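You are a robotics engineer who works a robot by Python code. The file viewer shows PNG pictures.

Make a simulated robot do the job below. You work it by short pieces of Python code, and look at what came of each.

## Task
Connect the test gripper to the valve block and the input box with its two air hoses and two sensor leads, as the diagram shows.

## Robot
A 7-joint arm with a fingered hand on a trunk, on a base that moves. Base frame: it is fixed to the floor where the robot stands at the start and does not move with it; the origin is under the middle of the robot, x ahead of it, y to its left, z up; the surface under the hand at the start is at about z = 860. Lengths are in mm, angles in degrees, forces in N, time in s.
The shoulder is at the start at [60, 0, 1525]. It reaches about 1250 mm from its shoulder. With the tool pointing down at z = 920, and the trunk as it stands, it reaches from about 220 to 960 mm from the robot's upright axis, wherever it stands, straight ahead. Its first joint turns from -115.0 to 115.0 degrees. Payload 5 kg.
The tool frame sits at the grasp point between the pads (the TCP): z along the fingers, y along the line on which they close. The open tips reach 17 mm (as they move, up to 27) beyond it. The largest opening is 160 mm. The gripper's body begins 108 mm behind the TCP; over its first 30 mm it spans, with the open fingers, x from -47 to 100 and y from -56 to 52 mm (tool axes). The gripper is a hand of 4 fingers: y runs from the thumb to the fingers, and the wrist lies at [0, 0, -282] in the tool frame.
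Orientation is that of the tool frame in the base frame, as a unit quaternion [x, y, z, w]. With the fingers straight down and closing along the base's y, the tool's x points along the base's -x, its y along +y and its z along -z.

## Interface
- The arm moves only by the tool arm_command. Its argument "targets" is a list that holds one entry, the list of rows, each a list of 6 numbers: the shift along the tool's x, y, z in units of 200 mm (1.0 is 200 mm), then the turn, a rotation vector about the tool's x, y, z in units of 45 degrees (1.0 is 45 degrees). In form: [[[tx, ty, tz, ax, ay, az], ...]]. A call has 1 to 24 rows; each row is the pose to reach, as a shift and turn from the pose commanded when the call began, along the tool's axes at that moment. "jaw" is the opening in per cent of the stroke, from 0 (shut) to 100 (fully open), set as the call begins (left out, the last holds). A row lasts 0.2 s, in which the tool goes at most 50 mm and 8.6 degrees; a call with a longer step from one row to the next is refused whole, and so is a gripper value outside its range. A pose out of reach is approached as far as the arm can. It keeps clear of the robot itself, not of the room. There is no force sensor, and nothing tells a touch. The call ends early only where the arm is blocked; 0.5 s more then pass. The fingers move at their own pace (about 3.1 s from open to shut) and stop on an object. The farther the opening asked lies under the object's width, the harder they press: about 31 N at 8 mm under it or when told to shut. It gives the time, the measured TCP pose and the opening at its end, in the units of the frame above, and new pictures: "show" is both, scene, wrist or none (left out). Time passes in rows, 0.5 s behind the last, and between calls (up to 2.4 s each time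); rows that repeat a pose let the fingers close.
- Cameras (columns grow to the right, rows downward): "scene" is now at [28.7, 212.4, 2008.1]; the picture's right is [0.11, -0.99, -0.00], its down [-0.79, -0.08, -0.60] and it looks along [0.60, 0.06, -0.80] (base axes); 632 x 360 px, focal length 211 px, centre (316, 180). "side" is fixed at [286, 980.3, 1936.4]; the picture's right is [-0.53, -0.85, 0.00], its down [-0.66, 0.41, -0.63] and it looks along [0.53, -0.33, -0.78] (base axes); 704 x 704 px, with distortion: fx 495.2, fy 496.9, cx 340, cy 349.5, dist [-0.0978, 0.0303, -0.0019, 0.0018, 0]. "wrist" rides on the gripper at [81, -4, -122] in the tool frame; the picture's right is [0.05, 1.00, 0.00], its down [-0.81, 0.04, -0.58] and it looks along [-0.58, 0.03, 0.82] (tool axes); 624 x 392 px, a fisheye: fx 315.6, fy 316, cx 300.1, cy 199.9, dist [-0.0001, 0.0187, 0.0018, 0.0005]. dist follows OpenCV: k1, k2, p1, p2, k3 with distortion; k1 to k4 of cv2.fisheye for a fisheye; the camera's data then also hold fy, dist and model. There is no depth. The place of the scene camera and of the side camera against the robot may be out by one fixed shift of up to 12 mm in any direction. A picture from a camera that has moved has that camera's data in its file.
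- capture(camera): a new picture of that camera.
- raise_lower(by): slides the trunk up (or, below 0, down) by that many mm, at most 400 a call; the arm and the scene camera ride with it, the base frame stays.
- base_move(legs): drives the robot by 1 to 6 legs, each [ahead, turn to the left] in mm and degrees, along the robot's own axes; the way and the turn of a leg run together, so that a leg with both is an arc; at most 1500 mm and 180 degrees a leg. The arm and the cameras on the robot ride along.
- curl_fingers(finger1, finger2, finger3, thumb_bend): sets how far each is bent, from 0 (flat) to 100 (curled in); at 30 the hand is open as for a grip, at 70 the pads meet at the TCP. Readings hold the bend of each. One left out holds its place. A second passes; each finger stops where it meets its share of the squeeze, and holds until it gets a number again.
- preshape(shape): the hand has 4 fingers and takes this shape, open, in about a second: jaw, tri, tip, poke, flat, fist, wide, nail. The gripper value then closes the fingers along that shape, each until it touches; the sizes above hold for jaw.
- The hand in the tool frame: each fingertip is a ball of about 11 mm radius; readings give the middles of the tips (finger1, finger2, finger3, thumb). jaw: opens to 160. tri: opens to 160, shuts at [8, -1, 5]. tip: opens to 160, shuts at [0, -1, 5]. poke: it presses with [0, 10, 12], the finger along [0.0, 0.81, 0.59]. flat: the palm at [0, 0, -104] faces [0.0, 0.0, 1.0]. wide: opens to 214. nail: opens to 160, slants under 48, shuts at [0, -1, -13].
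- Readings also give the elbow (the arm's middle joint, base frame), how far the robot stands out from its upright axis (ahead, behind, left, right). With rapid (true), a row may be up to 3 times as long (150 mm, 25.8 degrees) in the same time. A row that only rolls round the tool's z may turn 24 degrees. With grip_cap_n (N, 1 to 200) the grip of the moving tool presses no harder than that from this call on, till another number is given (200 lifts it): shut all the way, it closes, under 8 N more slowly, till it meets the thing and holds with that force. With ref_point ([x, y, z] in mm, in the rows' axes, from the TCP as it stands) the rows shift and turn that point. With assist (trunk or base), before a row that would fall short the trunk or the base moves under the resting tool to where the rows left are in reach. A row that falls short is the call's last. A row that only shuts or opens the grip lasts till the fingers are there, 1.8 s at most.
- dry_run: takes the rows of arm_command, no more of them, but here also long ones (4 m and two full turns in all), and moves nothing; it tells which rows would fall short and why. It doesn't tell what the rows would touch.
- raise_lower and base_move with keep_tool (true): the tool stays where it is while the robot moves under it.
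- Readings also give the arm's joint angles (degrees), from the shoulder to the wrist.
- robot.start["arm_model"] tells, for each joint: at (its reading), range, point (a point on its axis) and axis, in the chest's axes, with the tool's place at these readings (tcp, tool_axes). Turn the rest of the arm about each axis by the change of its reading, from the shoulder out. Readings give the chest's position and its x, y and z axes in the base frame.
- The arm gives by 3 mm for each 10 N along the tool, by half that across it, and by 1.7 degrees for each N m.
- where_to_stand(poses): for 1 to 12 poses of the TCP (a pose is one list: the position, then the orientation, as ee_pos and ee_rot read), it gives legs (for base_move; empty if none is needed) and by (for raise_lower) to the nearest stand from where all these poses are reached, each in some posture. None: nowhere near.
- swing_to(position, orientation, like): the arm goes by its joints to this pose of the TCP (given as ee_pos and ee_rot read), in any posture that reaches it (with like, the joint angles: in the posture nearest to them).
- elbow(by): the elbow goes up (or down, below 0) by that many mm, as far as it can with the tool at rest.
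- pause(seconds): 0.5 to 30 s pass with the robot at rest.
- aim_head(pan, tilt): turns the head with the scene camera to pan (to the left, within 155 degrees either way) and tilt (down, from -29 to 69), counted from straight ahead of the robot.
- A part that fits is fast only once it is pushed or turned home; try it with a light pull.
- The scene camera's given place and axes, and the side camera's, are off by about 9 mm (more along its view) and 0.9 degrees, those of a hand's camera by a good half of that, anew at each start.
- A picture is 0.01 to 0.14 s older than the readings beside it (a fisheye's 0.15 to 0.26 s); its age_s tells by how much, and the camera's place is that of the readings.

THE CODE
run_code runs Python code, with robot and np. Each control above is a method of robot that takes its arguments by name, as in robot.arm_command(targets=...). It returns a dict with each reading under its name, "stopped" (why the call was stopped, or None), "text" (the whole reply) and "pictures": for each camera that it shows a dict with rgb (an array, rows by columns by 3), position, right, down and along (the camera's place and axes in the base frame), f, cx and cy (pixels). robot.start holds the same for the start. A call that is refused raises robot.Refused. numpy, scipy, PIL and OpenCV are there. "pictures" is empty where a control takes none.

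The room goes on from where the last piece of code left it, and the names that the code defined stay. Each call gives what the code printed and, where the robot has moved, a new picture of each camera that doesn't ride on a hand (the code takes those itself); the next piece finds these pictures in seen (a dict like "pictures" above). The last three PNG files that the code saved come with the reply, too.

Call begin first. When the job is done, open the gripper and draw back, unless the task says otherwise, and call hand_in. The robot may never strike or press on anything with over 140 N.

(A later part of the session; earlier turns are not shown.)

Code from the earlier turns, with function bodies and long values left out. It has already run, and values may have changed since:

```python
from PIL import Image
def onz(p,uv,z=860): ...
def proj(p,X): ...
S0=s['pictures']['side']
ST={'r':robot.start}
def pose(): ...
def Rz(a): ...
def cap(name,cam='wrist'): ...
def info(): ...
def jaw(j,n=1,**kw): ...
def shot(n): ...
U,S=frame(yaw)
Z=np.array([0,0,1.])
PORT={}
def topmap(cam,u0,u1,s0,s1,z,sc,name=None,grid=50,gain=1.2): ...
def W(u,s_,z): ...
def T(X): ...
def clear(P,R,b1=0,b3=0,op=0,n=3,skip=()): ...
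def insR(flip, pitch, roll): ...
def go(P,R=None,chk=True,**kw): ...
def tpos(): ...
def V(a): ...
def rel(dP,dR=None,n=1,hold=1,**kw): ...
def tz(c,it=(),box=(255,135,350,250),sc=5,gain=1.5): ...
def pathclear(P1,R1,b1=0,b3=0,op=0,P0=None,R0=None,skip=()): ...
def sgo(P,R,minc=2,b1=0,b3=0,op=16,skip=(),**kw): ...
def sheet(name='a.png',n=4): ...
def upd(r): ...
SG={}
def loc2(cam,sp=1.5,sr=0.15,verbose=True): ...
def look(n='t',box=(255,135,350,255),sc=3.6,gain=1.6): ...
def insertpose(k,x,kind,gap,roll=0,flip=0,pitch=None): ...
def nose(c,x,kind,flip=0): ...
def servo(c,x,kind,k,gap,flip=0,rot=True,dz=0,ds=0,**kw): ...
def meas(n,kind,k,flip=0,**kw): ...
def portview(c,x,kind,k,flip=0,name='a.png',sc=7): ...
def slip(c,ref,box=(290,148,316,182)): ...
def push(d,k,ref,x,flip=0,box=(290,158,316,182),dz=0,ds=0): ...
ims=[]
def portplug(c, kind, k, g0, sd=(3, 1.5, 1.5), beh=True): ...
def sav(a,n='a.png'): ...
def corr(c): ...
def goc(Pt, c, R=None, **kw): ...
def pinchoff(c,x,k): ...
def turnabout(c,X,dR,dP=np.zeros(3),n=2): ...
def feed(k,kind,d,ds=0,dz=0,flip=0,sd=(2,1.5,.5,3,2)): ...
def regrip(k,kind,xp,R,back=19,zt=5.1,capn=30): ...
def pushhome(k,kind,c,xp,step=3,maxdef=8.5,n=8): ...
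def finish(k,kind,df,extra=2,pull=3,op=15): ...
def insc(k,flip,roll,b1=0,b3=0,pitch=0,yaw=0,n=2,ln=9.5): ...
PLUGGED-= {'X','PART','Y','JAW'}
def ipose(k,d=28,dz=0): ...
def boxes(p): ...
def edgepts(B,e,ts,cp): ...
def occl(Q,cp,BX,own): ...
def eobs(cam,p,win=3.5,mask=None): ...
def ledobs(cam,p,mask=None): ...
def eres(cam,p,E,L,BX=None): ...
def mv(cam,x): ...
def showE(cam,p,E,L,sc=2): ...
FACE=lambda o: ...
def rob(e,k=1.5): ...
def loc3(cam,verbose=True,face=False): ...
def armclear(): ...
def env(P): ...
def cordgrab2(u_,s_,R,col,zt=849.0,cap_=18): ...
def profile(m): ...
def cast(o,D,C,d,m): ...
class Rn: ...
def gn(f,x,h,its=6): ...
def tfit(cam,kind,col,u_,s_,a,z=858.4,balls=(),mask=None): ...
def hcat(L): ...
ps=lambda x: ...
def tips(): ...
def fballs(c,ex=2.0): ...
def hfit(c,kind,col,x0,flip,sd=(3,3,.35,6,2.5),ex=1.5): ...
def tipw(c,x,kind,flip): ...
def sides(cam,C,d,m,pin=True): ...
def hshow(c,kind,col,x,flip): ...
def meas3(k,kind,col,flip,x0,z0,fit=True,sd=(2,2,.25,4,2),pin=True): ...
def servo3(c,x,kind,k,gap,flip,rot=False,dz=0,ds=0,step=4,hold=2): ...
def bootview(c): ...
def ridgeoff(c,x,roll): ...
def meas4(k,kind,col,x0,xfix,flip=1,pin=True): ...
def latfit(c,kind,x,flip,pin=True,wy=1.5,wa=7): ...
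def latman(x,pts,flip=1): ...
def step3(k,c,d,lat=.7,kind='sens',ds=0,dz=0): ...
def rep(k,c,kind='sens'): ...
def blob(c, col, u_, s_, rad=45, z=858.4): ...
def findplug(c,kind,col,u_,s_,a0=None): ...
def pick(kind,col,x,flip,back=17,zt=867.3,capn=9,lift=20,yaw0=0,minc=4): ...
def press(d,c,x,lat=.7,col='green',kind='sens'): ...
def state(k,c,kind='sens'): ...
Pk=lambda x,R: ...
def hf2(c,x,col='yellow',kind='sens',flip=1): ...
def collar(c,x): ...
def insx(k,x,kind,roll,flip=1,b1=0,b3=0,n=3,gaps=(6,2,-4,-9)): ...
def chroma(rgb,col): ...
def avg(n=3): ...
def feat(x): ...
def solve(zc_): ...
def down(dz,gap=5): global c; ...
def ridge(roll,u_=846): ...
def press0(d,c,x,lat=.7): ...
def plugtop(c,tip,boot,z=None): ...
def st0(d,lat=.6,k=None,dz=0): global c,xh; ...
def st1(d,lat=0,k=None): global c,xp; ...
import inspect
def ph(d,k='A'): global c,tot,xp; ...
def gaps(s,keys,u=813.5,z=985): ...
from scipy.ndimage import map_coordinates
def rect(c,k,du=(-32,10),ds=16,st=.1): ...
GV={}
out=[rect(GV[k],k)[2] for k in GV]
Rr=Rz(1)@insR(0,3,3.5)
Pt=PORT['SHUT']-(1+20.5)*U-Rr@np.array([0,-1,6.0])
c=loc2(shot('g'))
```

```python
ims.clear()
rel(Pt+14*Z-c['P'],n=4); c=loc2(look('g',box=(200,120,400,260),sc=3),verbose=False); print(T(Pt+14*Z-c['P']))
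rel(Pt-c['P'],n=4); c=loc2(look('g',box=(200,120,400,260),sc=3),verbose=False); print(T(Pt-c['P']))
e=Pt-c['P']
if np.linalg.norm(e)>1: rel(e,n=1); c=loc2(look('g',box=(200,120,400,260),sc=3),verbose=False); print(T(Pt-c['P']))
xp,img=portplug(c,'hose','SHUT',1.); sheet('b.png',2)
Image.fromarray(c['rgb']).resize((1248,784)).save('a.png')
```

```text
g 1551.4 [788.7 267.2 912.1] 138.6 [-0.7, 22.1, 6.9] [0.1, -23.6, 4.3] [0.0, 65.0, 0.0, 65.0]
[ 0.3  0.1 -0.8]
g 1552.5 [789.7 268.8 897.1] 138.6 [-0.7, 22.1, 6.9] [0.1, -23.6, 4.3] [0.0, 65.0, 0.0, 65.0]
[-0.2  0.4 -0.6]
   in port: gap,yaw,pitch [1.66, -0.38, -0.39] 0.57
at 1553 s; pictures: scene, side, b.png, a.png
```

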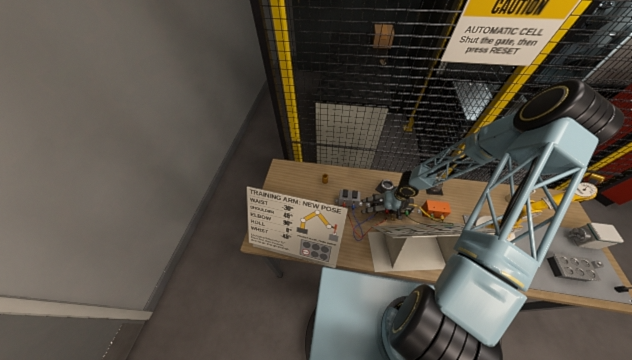

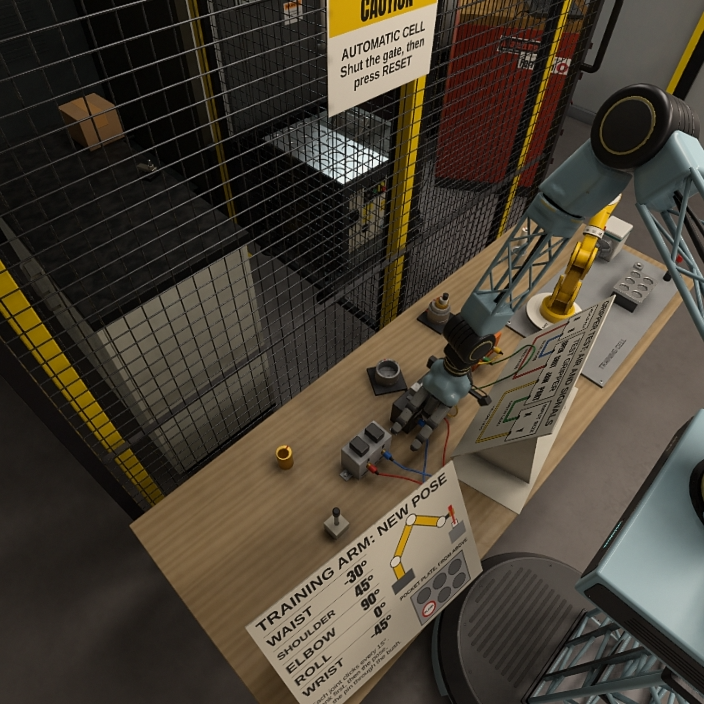

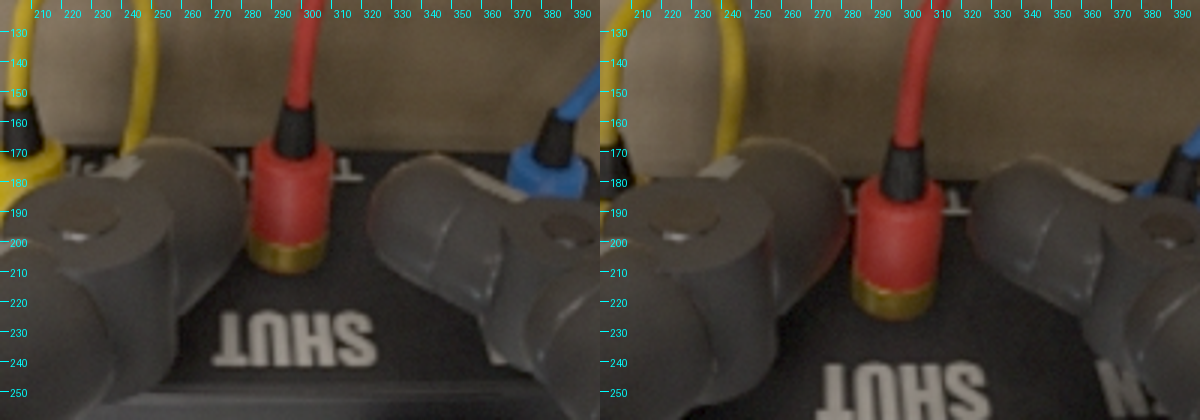

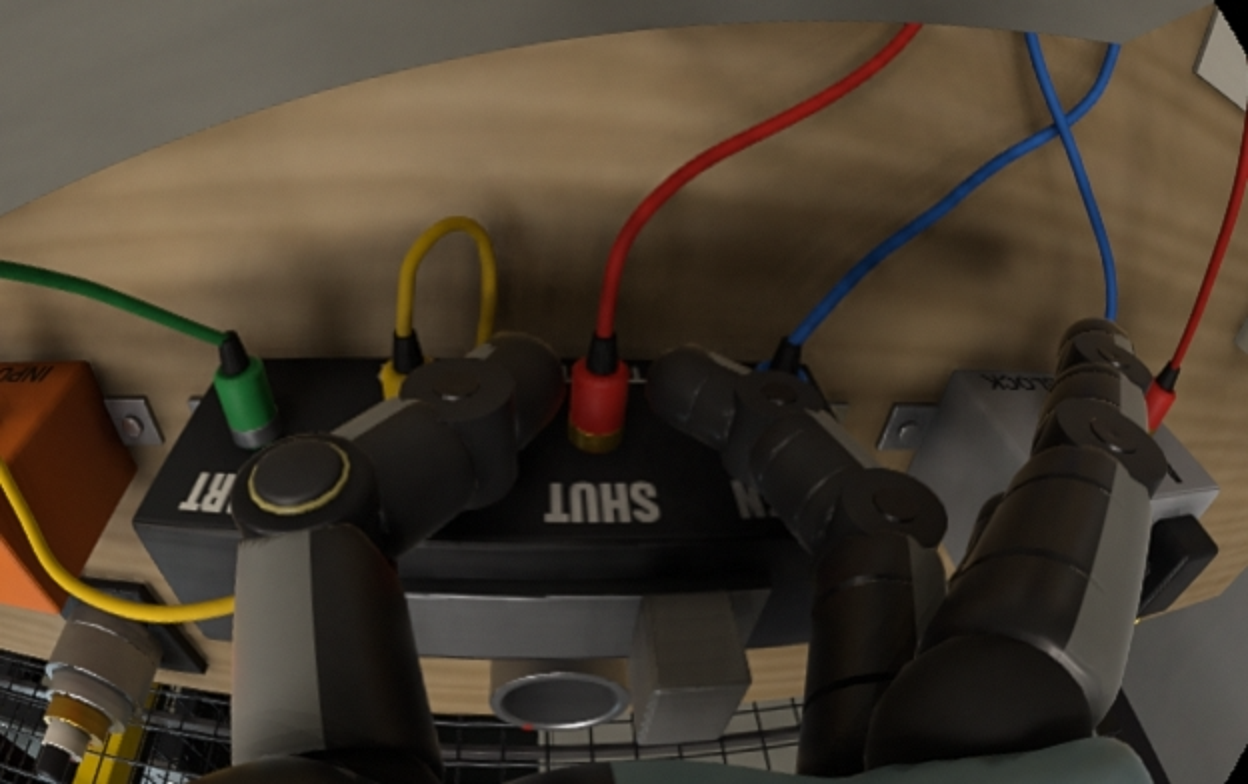

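```python
jaw(0,4,grip_cap_n=30); print(ST['r']['fingertips'],ST['r']['bend'])
upd(robot.curl_fingers(finger1=5,finger3=5)); ims.clear()
c=loc2(shot('h'),verbose=False); REF=c; u0=T(c['P'])[0]; tot=0; print(ST['r']['bend'],ST['r']['fingertips']); xp,img=portplug(c,'hose','SHUT',1.5)
print(c['R'].T@(PORT['SHUT']-(xp[0]+19)*U-c['P']))
for d in (3,3,2,2):
    if ph(d,'SHUT')>9 or abs(slip(c,REF,box=(288,170,314,205))[1])>5: break
sheet('a.png',4)
```

```text
[[31.1, 100.2, 2.2], [-0.7, 13.8, 6.2], [-29.2, 104.5, 0.4], [-0.4, -17.0, 3.7]] [22.0, 69.0, 19.0, 67.0]
[4.0, 69.0, 4.0, 67.0] [[29.7, 120.2, -11.8], [-0.7, 13.8, 6.2], [-29.8, 121.9, -13.6], [-0.4, -17.0, 3.7]]
   in port: gap,yaw,pitch [0.93, -1.4, -0.63] 0.55
[-1.3 -0.1  4.5]
cmd 3 moved 0.2 lag 2.8 [789.3 267.2 896.9] slip [0.0, -0.5, 0.99] [-0.7, 13.8, 6.2] [-0.4, -17.0, 3.7]   in port: gap,yaw,pitch [1.12, -1.27, -0.62] 0.54
cmd 6 moved 0.5 lag 5.5 [789.6 267.2 897.3] slip [0.0, -1.0, 0.99] [-0.7, 13.8, 6.2] [-0.4, -17.0, 3.7]   in port: gap,yaw,pitch [0.89, -1.48, -0.67] 0.55
cmd 8 moved 1.2 lag 6.8 [790.3 267.4 896.8] slip [-0.25, -1.0, 0.99] [-0.7, 13.8, 6.2] [-0.4, -17.0, 3.7]   in port: gap,yaw,pitch [0.57, -1.29, -0.41] 0.55
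cmd 10 moved 1.5 lag 8.5 [790.6 267.3 896.7] slip [0.0, -1.25, 0.98] [-0.7, 13.8, 6.2] [-0.4, -17.0, 3.7]   in port: gap,yaw,pitch [0.55, -1.21, -0.38] 0.56
at 1558 s; pictures: scene, side, a.png
```

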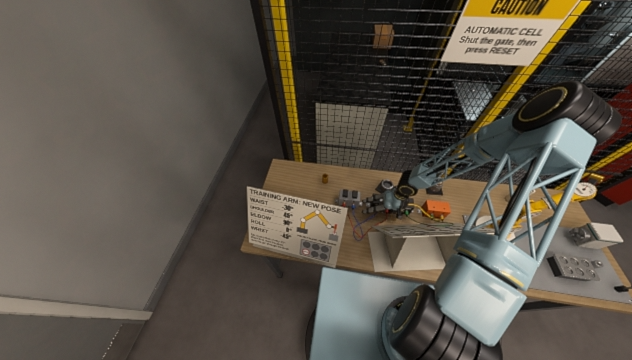

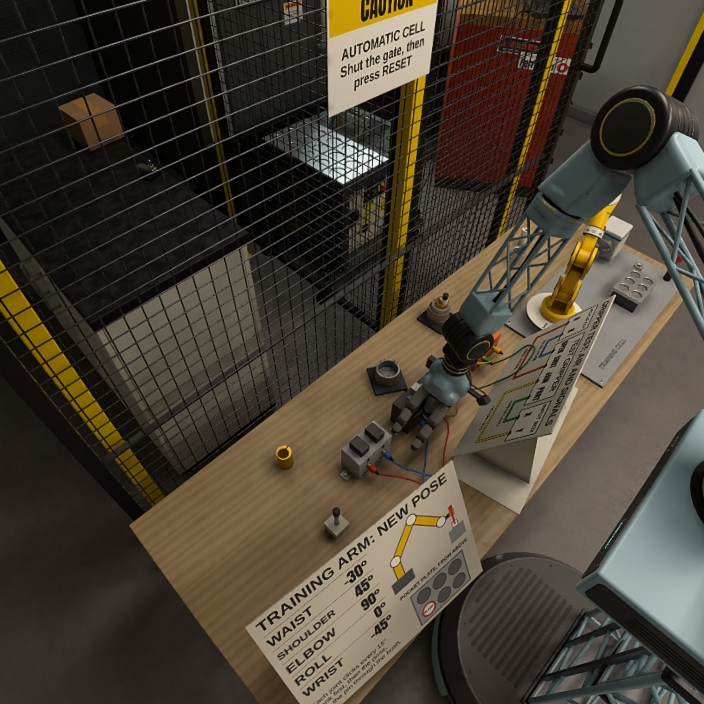

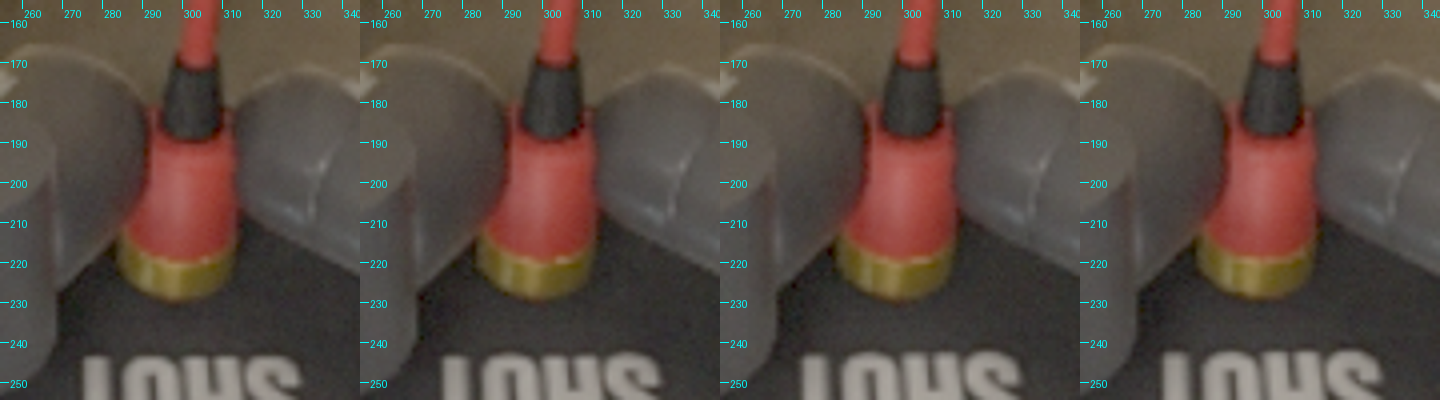

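```python
ims.clear()
rel(-1.3*S,n=1); ph(1.5,'SHUT'); ph(1.2,'SHUT')
lag=tot-(T(c['P'])[0]-u0)
ph(-lag/2,'SHUT'); ph(-lag/2,'SHUT'); print('pull'); ph(-3,'SHUT'); ph(-2,'SHUT')
sheet('a.png',4)
```

```text
cmd 11.5 moved 1.7 lag 9.8 [790.8 266.8 896.7] slip [0.0, -1.5, 0.98] [-0.7, 13.8, 6.2] [-0.4, -17.0, 3.7]   in port: gap,yaw,pitch [0.54, -0.44, -0.25] 0.58
cmd 12.7 moved 1.7 lag 11.0 [790.9 266.8 896.6] slip [0.0, -1.75, 0.97] [-0.7, 13.8, 6.2] [-0.4, -17.0, 3.7]   in port: gap,yaw,pitch [0.49, -0.39, -0.24] 0.55
cmd 7.2 moved 1.5 lag 5.7 [790.6 266.8 896.8] slip [0.0, -1.5, 0.98] [-0.7, 13.8, 6.2] [-0.4, -17.0, 3.7]   in port: gap,yaw,pitch [0.42, -0.37, 0.1] 0.56
cmd 1.7 moved 0.8 lag 0.9 [789.9 266.8 896.6] slip [0.0, -0.75, 0.99] [-0.7, 13.8, 6.2] [-0.4, -17.0, 3.7]   in port: gap,yaw,pitch [0.79, -0.39, -0.2] 0.54
pull
cmd -1.3 moved 0.6 lag -1.8 [789.7 266.8 896.8] slip [0.0, -0.25, 0.99] [-0.7, 13.8, 6.2] [-0.4, -17.0, 3.7]   in port: gap,yaw,pitch [0.69, -0.55, -0.34] 0.55
cmd -3.3 moved 0.2 lag -3.4 [789.3 266.8 897. ] slip [0.25, 0.25, 0.99] [-0.7, 13.8, 6.2] [-0.4, -17.0, 3.7]   in port: gap,yaw,pitch [0.68, -0.76, -0.18] 0.57
at 1563 s; pictures: scene, side, a.png
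```

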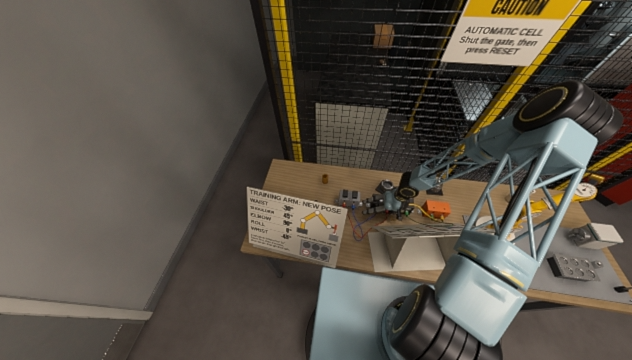

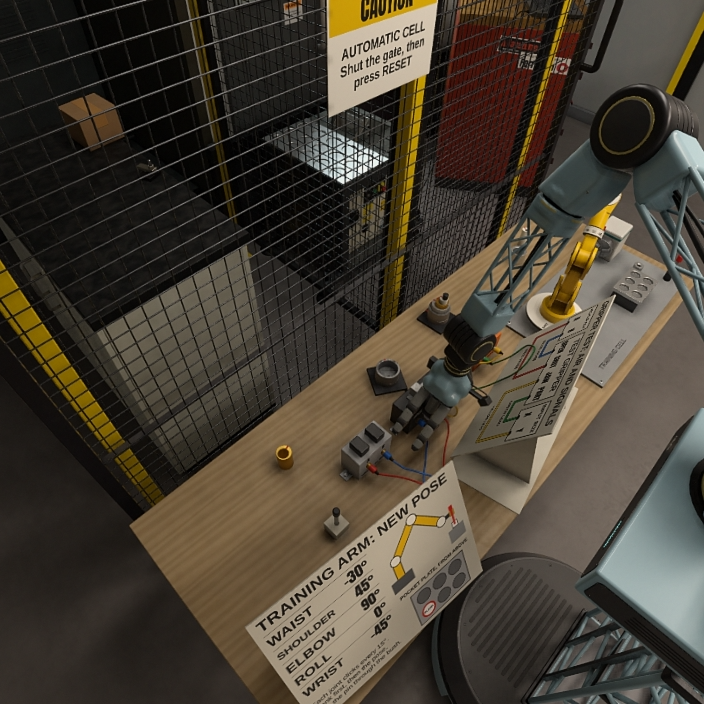

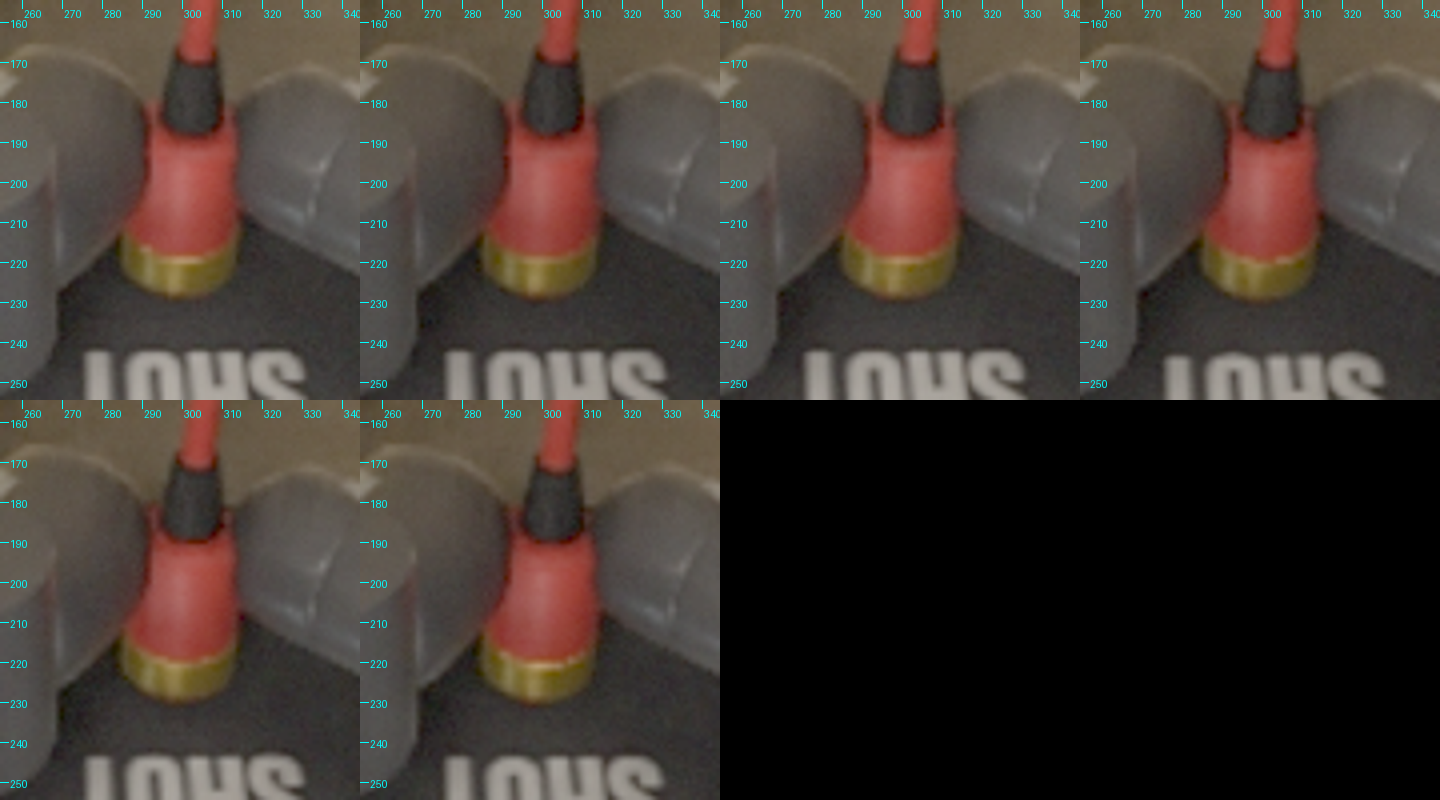

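```python
ims.clear()
ph(7,'SHUT'); ph(6.5,'SHUT')
lag=tot-(T(c['P'])[0]-u0)
ph(-(lag-1.5),'SHUT')
upd(robot.curl_fingers(finger2=65,thumb_bend=64.5)); 
c=loc2(shot('h'),verbose=False); print(ST['r']['bend'],ST['r']['fingertips'],T(c['P'])); xp,img=portplug(c,'hose','SHUT',.7); ims.append(tz(c,box=(255,155,345,255),sc=4,gain=2.2))
sheet('a.png',4); Image.fromarray(c['rgb']).resize((1248,784)).save('b.png')
```

```text
cmd 3.7 moved 0.3 lag 3.4 [789.4 266.9 896.9] slip [0.25, -0.5, 0.99] [-0.7, 13.8, 6.2] [-0.4, -17.0, 3.7]   in port: gap,yaw,pitch [0.84, -0.89, -0.15] 0.56
cmd 10.2 moved 1.3 lag 8.9 [790.4 267.  896.5] slip [0.0, -1.25, 0.98] [-0.7, 13.8, 6.2] [-0.4, -17.0, 3.7]   in port: gap,yaw,pitch [0.79, -0.94, -0.22] 0.57
cmd 2.8 moved 1.2 lag 1.6 [790.3 266.8 896.7] slip [0.0, -1.0, 0.99] [-0.7, 13.8, 6.2] [-0.4, -17.0, 3.7]   in port: gap,yaw,pitch [0.44, -0.41, 0.02] 0.57
[2.0, 65.0, 5.0, 65.0] [[29.9, 123.9, -14.4], [-0.4, 21.1, 6.4], [-30.5, 120.9, -11.2], [-0.1, -23.3, 4.4]] [791.6 266.9 896.5]
   in port: gap,yaw,pitch [0.63, -0.18, -0.53] 0.59
at 1566 s; pictures: scene, side, a.png, b.png
```

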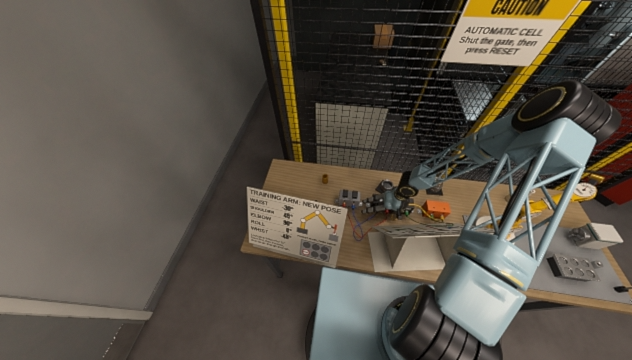

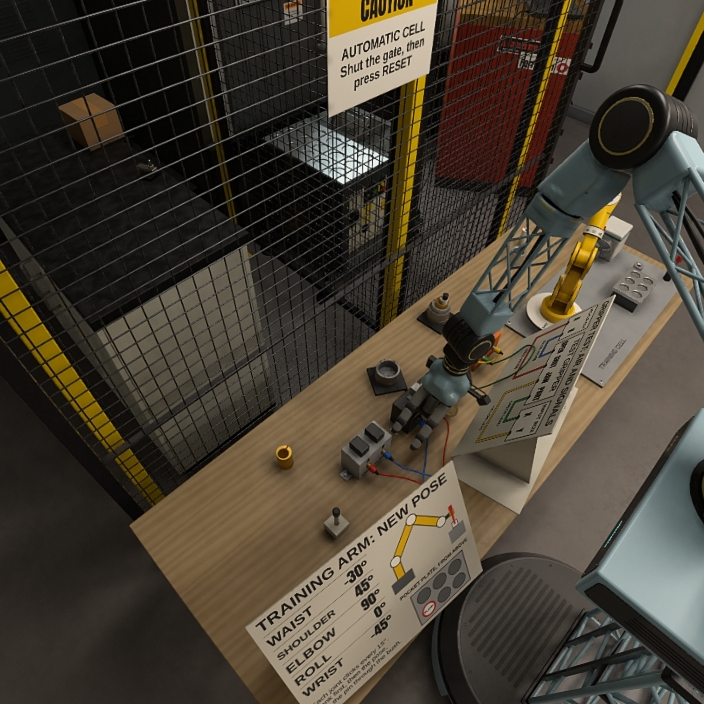

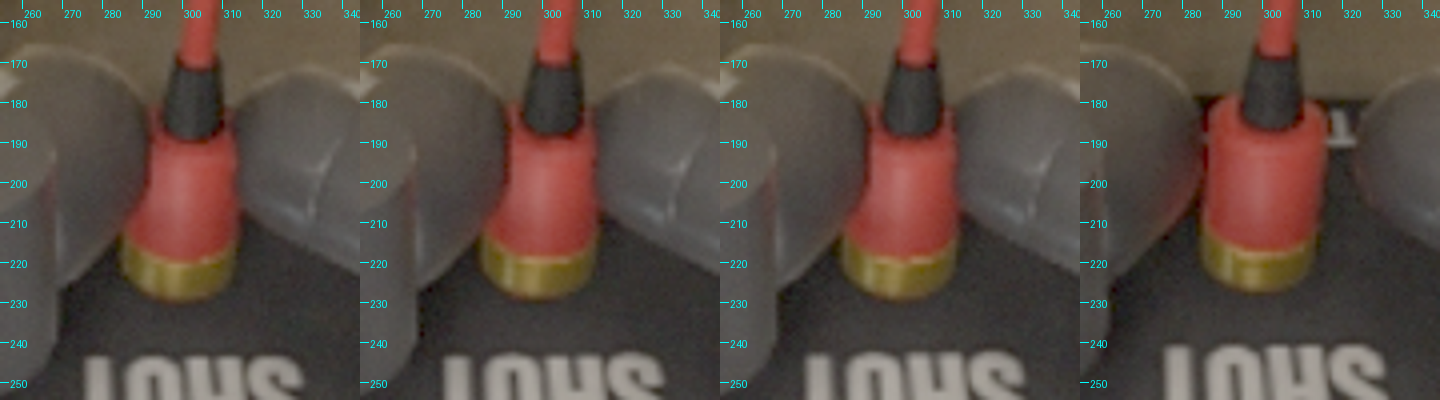

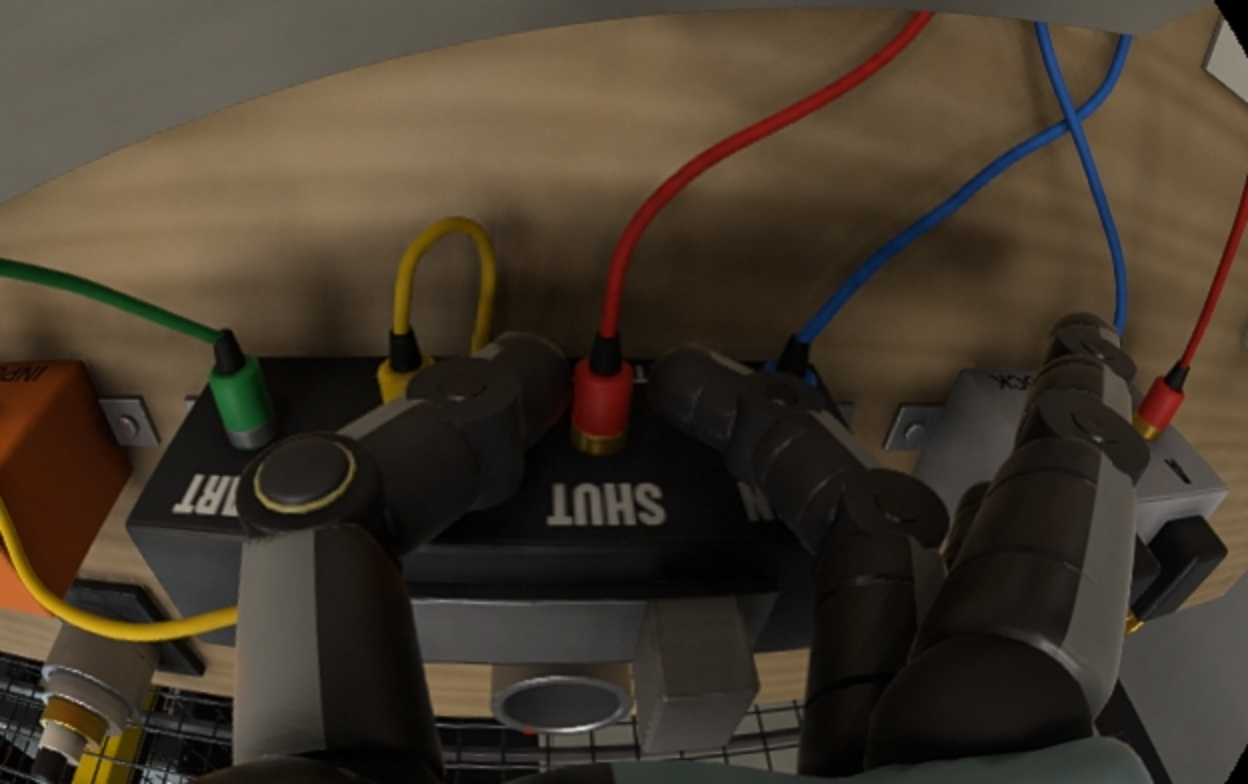

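```python
P,R=pose()
go(P+45*Z-1*U,R,step=7,hold=0); 
c=shot('v'); Image.fromarray(c['rgb']).resize((1248,784)).save('b.png')
sgo(W(797,270,1020),V(0),op=8,step=20,hold=0)
jaw(25,3); upd(robot.curl_fingers(finger1=30,finger3=30))
sgo(W(812,260,1020),V(-90),b1=30,b3=30,op=40,step=25,hold=0); print(armclear())
GV2={}
for k in ['OPEN','SHUT','JAW','PART']:
    s=T(PORT[k])[1]
    sgo(W(817,s-35,997),V(-90),b1=30,b3=30,op=40,step=25,hold=1); print(armclear())
    c=avg(4); GV2[k]=c; print(k,T(c['position']))
out=[rect(GV2[k],k)[2] for k in GV2]
Image.fromarray(np.clip(np.vstack([np.hstack(out[:2]),np.hstack(out[2:])])*1.4,0,255).astype(np.uint8)).resize((1260,960)).save('a.png')
```

```text
[(208.0, 'sign'), (248.0, 'sign2')]
[(201.0, 'sign'), (222.0, 'sign2')]
OPEN [ 808.3  371.1 1129.5]
[(197.0, 'sign'), (237.0, 'jaws')]
SHUT [ 812.   321.5 1128.3]
[(184.0, 'sign'), (235.0, 'jaws')]
JAW [ 808.4  268.2 1128.9]
[(181.0, 'sign'), (241.0, 'jaws')]
PART [ 811.3  221.1 1129.6]
at 1579 s; pictures: scene, side, b.png, a.png
```

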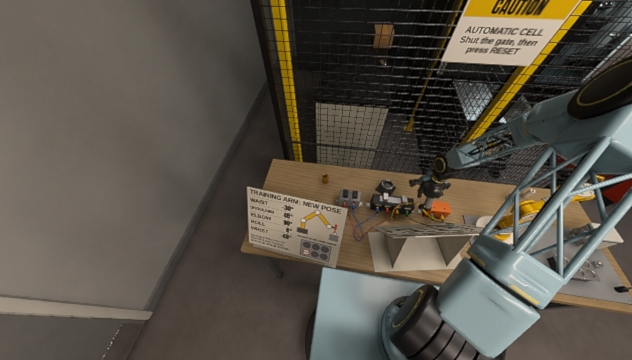

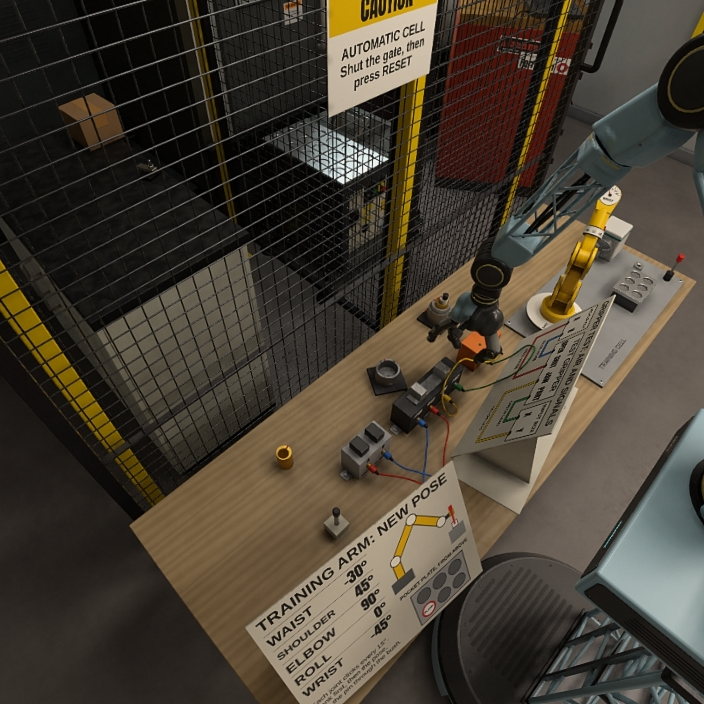

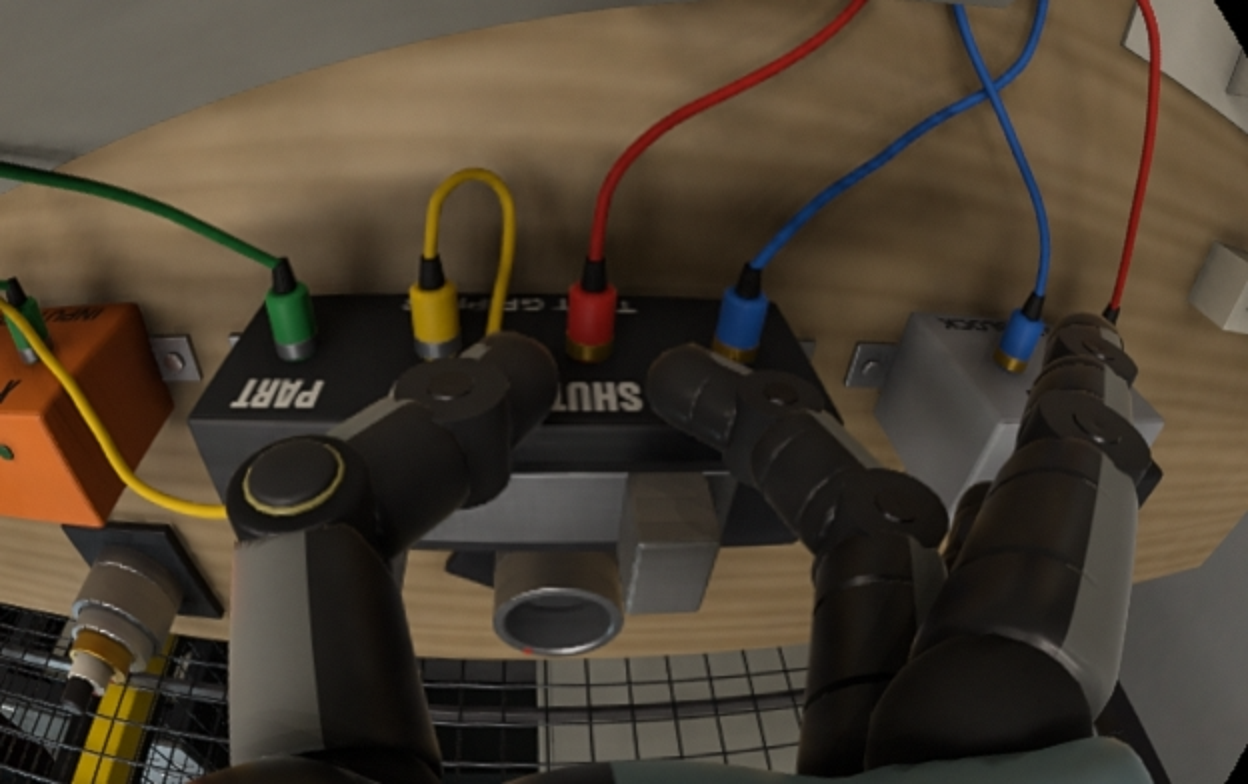

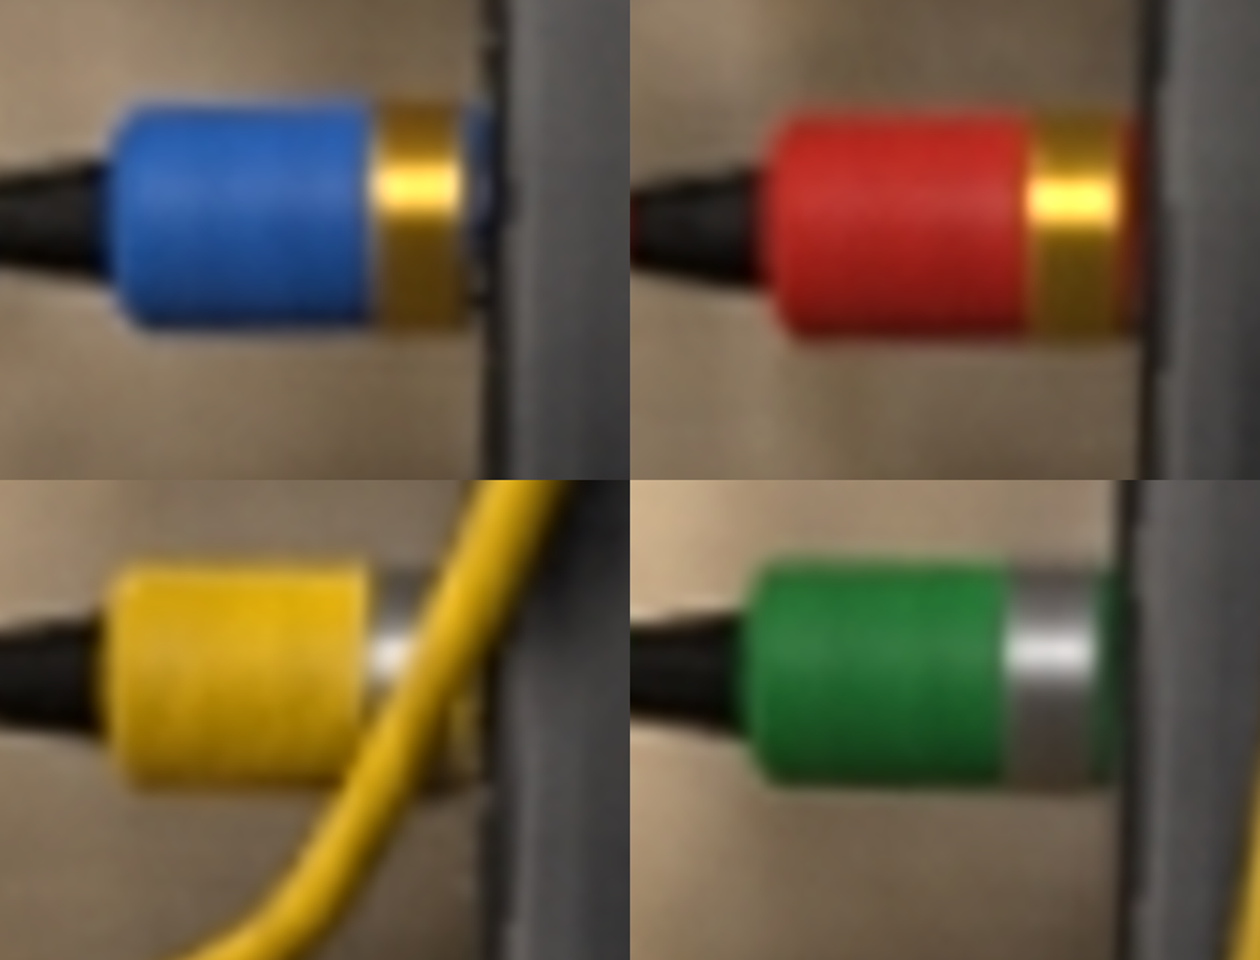

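```python
sgo(W(815,75,1000),V(-90),b1=30,b3=30,op=40,step=25,hold=1); print(armclear())
c=avg(4); print(T(c['position']))
out=[rect(c,k)[2] for k in ('X','Y')]
Image.fromarray(np.clip(np.hstack(out)*1.4,0,255).astype(np.uint8)).resize((1260,480)).save('a.png')
Image.fromarray(c['rgb']).resize((1248,784)).save('b.png')
```

```text
[(172.0, 'sign'), (207.0, 'tarm')]
[ 808.9  162.4 1132.7]
at 1581 s; pictures: scene, side, a.png, b.png
```

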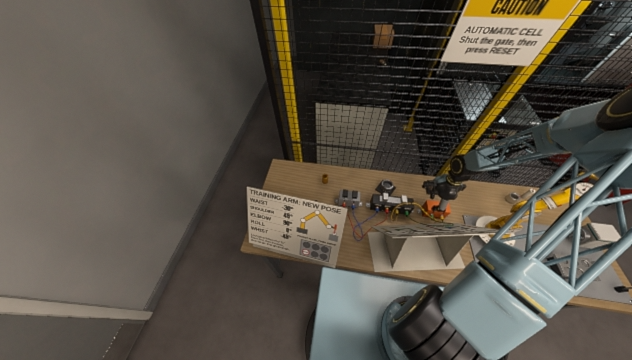

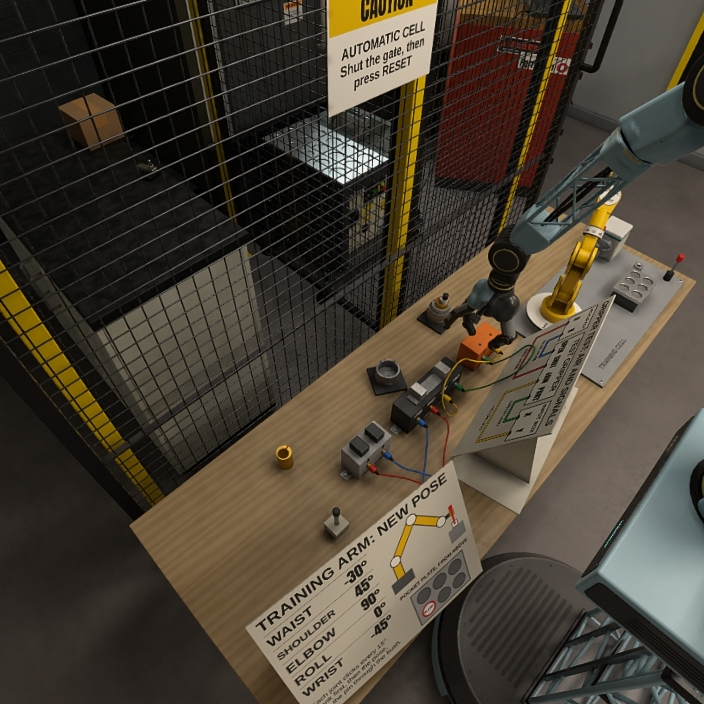

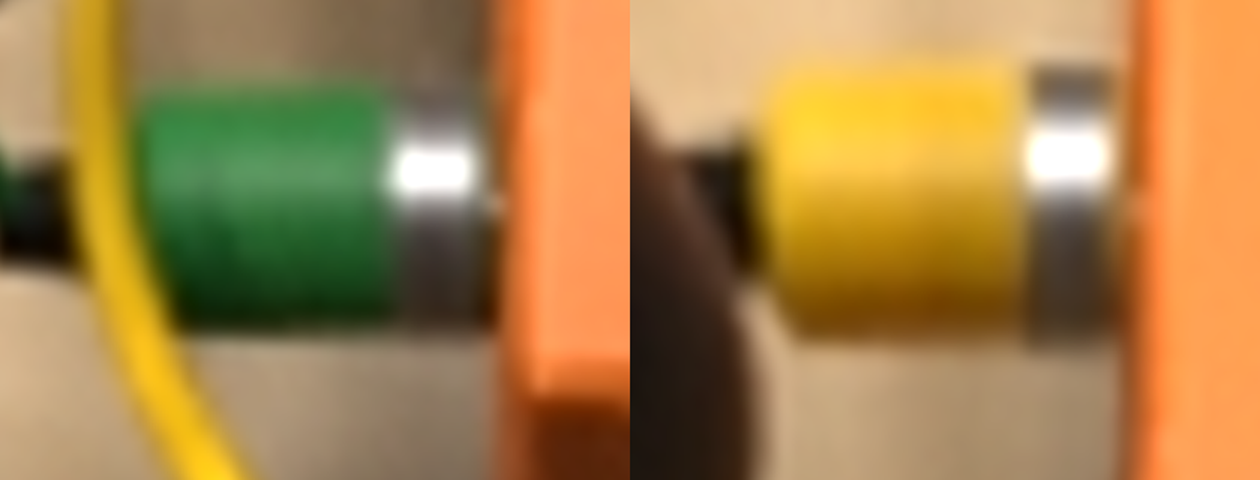

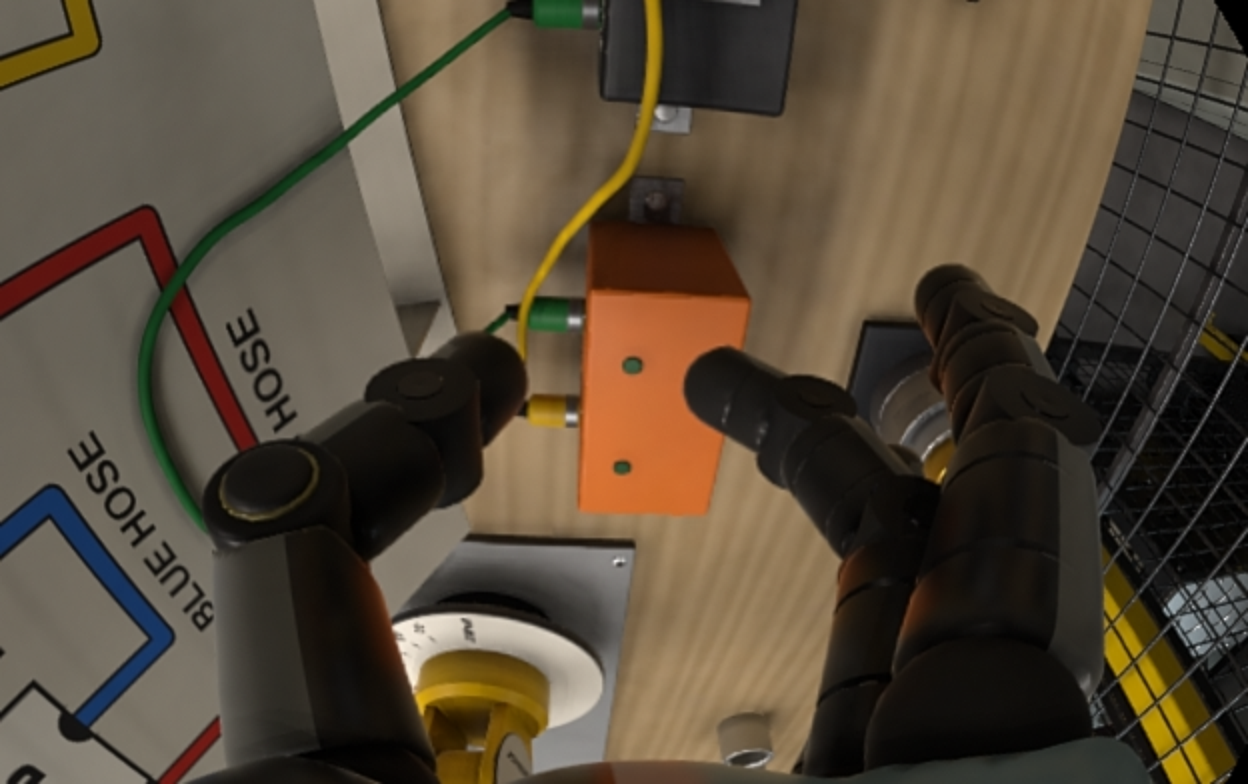

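```python
sgo(W(815,200,1060),V(-90),b1=30,b3=30,op=40,step=30,hold=0)
sgo(W(815,400,1100),V(-90),b1=30,b3=30,op=40,step=30,hold=0); info(); print(armclear())
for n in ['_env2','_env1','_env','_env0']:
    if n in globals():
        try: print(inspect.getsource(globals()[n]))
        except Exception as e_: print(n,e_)
print(SG); print(type(S0), list(S0.keys()) if hasattr(S0,'keys') else '')
print({k:v for k,v in ST['r'].items() if 'out' in k or 'stand' in k})
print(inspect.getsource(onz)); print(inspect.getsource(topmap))
```

```text
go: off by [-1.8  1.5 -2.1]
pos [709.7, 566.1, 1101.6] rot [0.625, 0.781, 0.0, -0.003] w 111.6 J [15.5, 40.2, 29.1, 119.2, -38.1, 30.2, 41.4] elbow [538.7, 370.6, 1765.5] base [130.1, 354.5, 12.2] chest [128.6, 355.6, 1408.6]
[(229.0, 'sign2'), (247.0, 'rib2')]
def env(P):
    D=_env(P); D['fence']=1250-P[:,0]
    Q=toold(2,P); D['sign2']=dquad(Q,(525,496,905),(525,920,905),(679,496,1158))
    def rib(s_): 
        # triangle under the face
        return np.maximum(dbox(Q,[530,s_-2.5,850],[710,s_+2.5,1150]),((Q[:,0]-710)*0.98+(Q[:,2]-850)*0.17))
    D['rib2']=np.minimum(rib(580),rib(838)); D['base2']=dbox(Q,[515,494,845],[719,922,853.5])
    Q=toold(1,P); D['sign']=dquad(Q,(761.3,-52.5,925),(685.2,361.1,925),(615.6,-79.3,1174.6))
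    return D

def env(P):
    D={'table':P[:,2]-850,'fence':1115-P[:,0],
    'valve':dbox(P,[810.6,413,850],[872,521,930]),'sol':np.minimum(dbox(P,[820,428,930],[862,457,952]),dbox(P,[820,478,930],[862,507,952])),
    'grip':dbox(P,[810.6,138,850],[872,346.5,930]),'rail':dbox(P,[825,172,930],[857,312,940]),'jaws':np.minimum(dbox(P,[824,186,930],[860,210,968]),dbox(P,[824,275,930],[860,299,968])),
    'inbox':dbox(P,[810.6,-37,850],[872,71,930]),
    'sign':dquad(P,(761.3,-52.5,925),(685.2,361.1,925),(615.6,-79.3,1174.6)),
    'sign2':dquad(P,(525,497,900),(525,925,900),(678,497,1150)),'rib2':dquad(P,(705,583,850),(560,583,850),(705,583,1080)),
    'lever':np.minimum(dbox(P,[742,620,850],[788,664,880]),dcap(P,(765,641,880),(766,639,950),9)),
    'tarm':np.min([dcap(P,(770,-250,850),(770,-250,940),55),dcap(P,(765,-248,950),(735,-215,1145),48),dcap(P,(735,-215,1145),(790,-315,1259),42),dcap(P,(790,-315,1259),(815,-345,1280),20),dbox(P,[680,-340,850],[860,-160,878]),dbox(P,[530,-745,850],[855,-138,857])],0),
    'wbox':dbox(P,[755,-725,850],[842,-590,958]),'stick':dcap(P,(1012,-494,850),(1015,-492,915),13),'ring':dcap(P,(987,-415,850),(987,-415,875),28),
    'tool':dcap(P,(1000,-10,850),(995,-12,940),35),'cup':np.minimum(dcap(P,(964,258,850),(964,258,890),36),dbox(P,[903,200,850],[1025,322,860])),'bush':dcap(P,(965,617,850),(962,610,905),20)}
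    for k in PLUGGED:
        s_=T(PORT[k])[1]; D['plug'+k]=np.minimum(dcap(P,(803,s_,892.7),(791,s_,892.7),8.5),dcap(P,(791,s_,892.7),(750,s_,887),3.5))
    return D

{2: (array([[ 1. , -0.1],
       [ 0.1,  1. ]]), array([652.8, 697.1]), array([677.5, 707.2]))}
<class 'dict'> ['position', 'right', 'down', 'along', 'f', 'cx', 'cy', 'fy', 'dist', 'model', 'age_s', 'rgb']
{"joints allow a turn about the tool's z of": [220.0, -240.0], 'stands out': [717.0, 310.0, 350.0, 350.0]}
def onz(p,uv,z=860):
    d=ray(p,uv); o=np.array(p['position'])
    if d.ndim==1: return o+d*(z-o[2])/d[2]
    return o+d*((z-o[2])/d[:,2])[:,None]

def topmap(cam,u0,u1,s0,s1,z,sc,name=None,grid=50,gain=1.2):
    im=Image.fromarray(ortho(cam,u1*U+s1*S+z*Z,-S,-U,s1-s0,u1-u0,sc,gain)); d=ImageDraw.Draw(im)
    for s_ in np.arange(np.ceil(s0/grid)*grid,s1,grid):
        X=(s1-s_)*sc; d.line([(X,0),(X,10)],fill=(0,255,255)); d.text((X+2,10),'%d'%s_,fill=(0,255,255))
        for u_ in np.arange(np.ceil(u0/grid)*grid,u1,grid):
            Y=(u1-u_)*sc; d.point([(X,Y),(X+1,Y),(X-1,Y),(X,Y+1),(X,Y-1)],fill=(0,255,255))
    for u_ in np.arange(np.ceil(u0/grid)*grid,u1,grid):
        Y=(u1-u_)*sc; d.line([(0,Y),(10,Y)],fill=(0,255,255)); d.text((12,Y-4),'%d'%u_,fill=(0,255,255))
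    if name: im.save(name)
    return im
at 1584 s; pictures: scene, side
```

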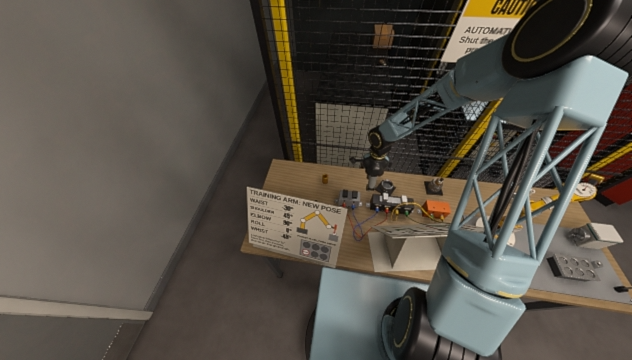

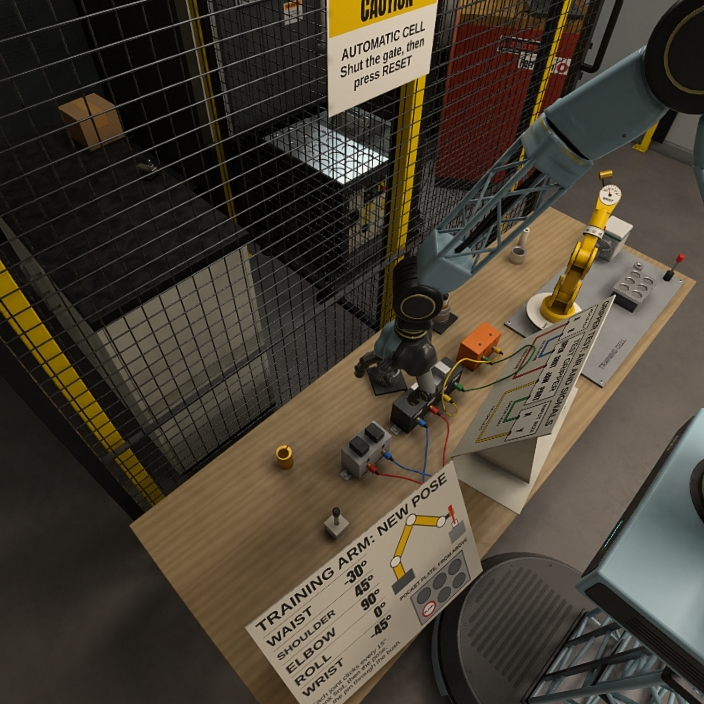

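```python
q=cap('s','side')
a=S0['rgb'].astype(float); b=q['rgb'].astype(float)
box=(120,150,704,704)
def cr(im): return np.array(Image.fromarray(np.clip(im,0,255).astype(np.uint8)).crop(box).resize((int(584*1.3),int(554*1.3)),Image.LANCZOS))
Image.fromarray(np.hstack([cr(a*1.2),cr(b*1.2)])).save('a.png')
g=lambda x:x.mean(2)/x.mean()*110
Image.fromarray(np.clip(np.dstack([g(a),g(b),g(b)]),0,255).astype(np.uint8)).crop(box).resize((1168,1108),Image.LANCZOS).save('b.png')
```

```text
at 1584 s; pictures: a.png, b.png
```

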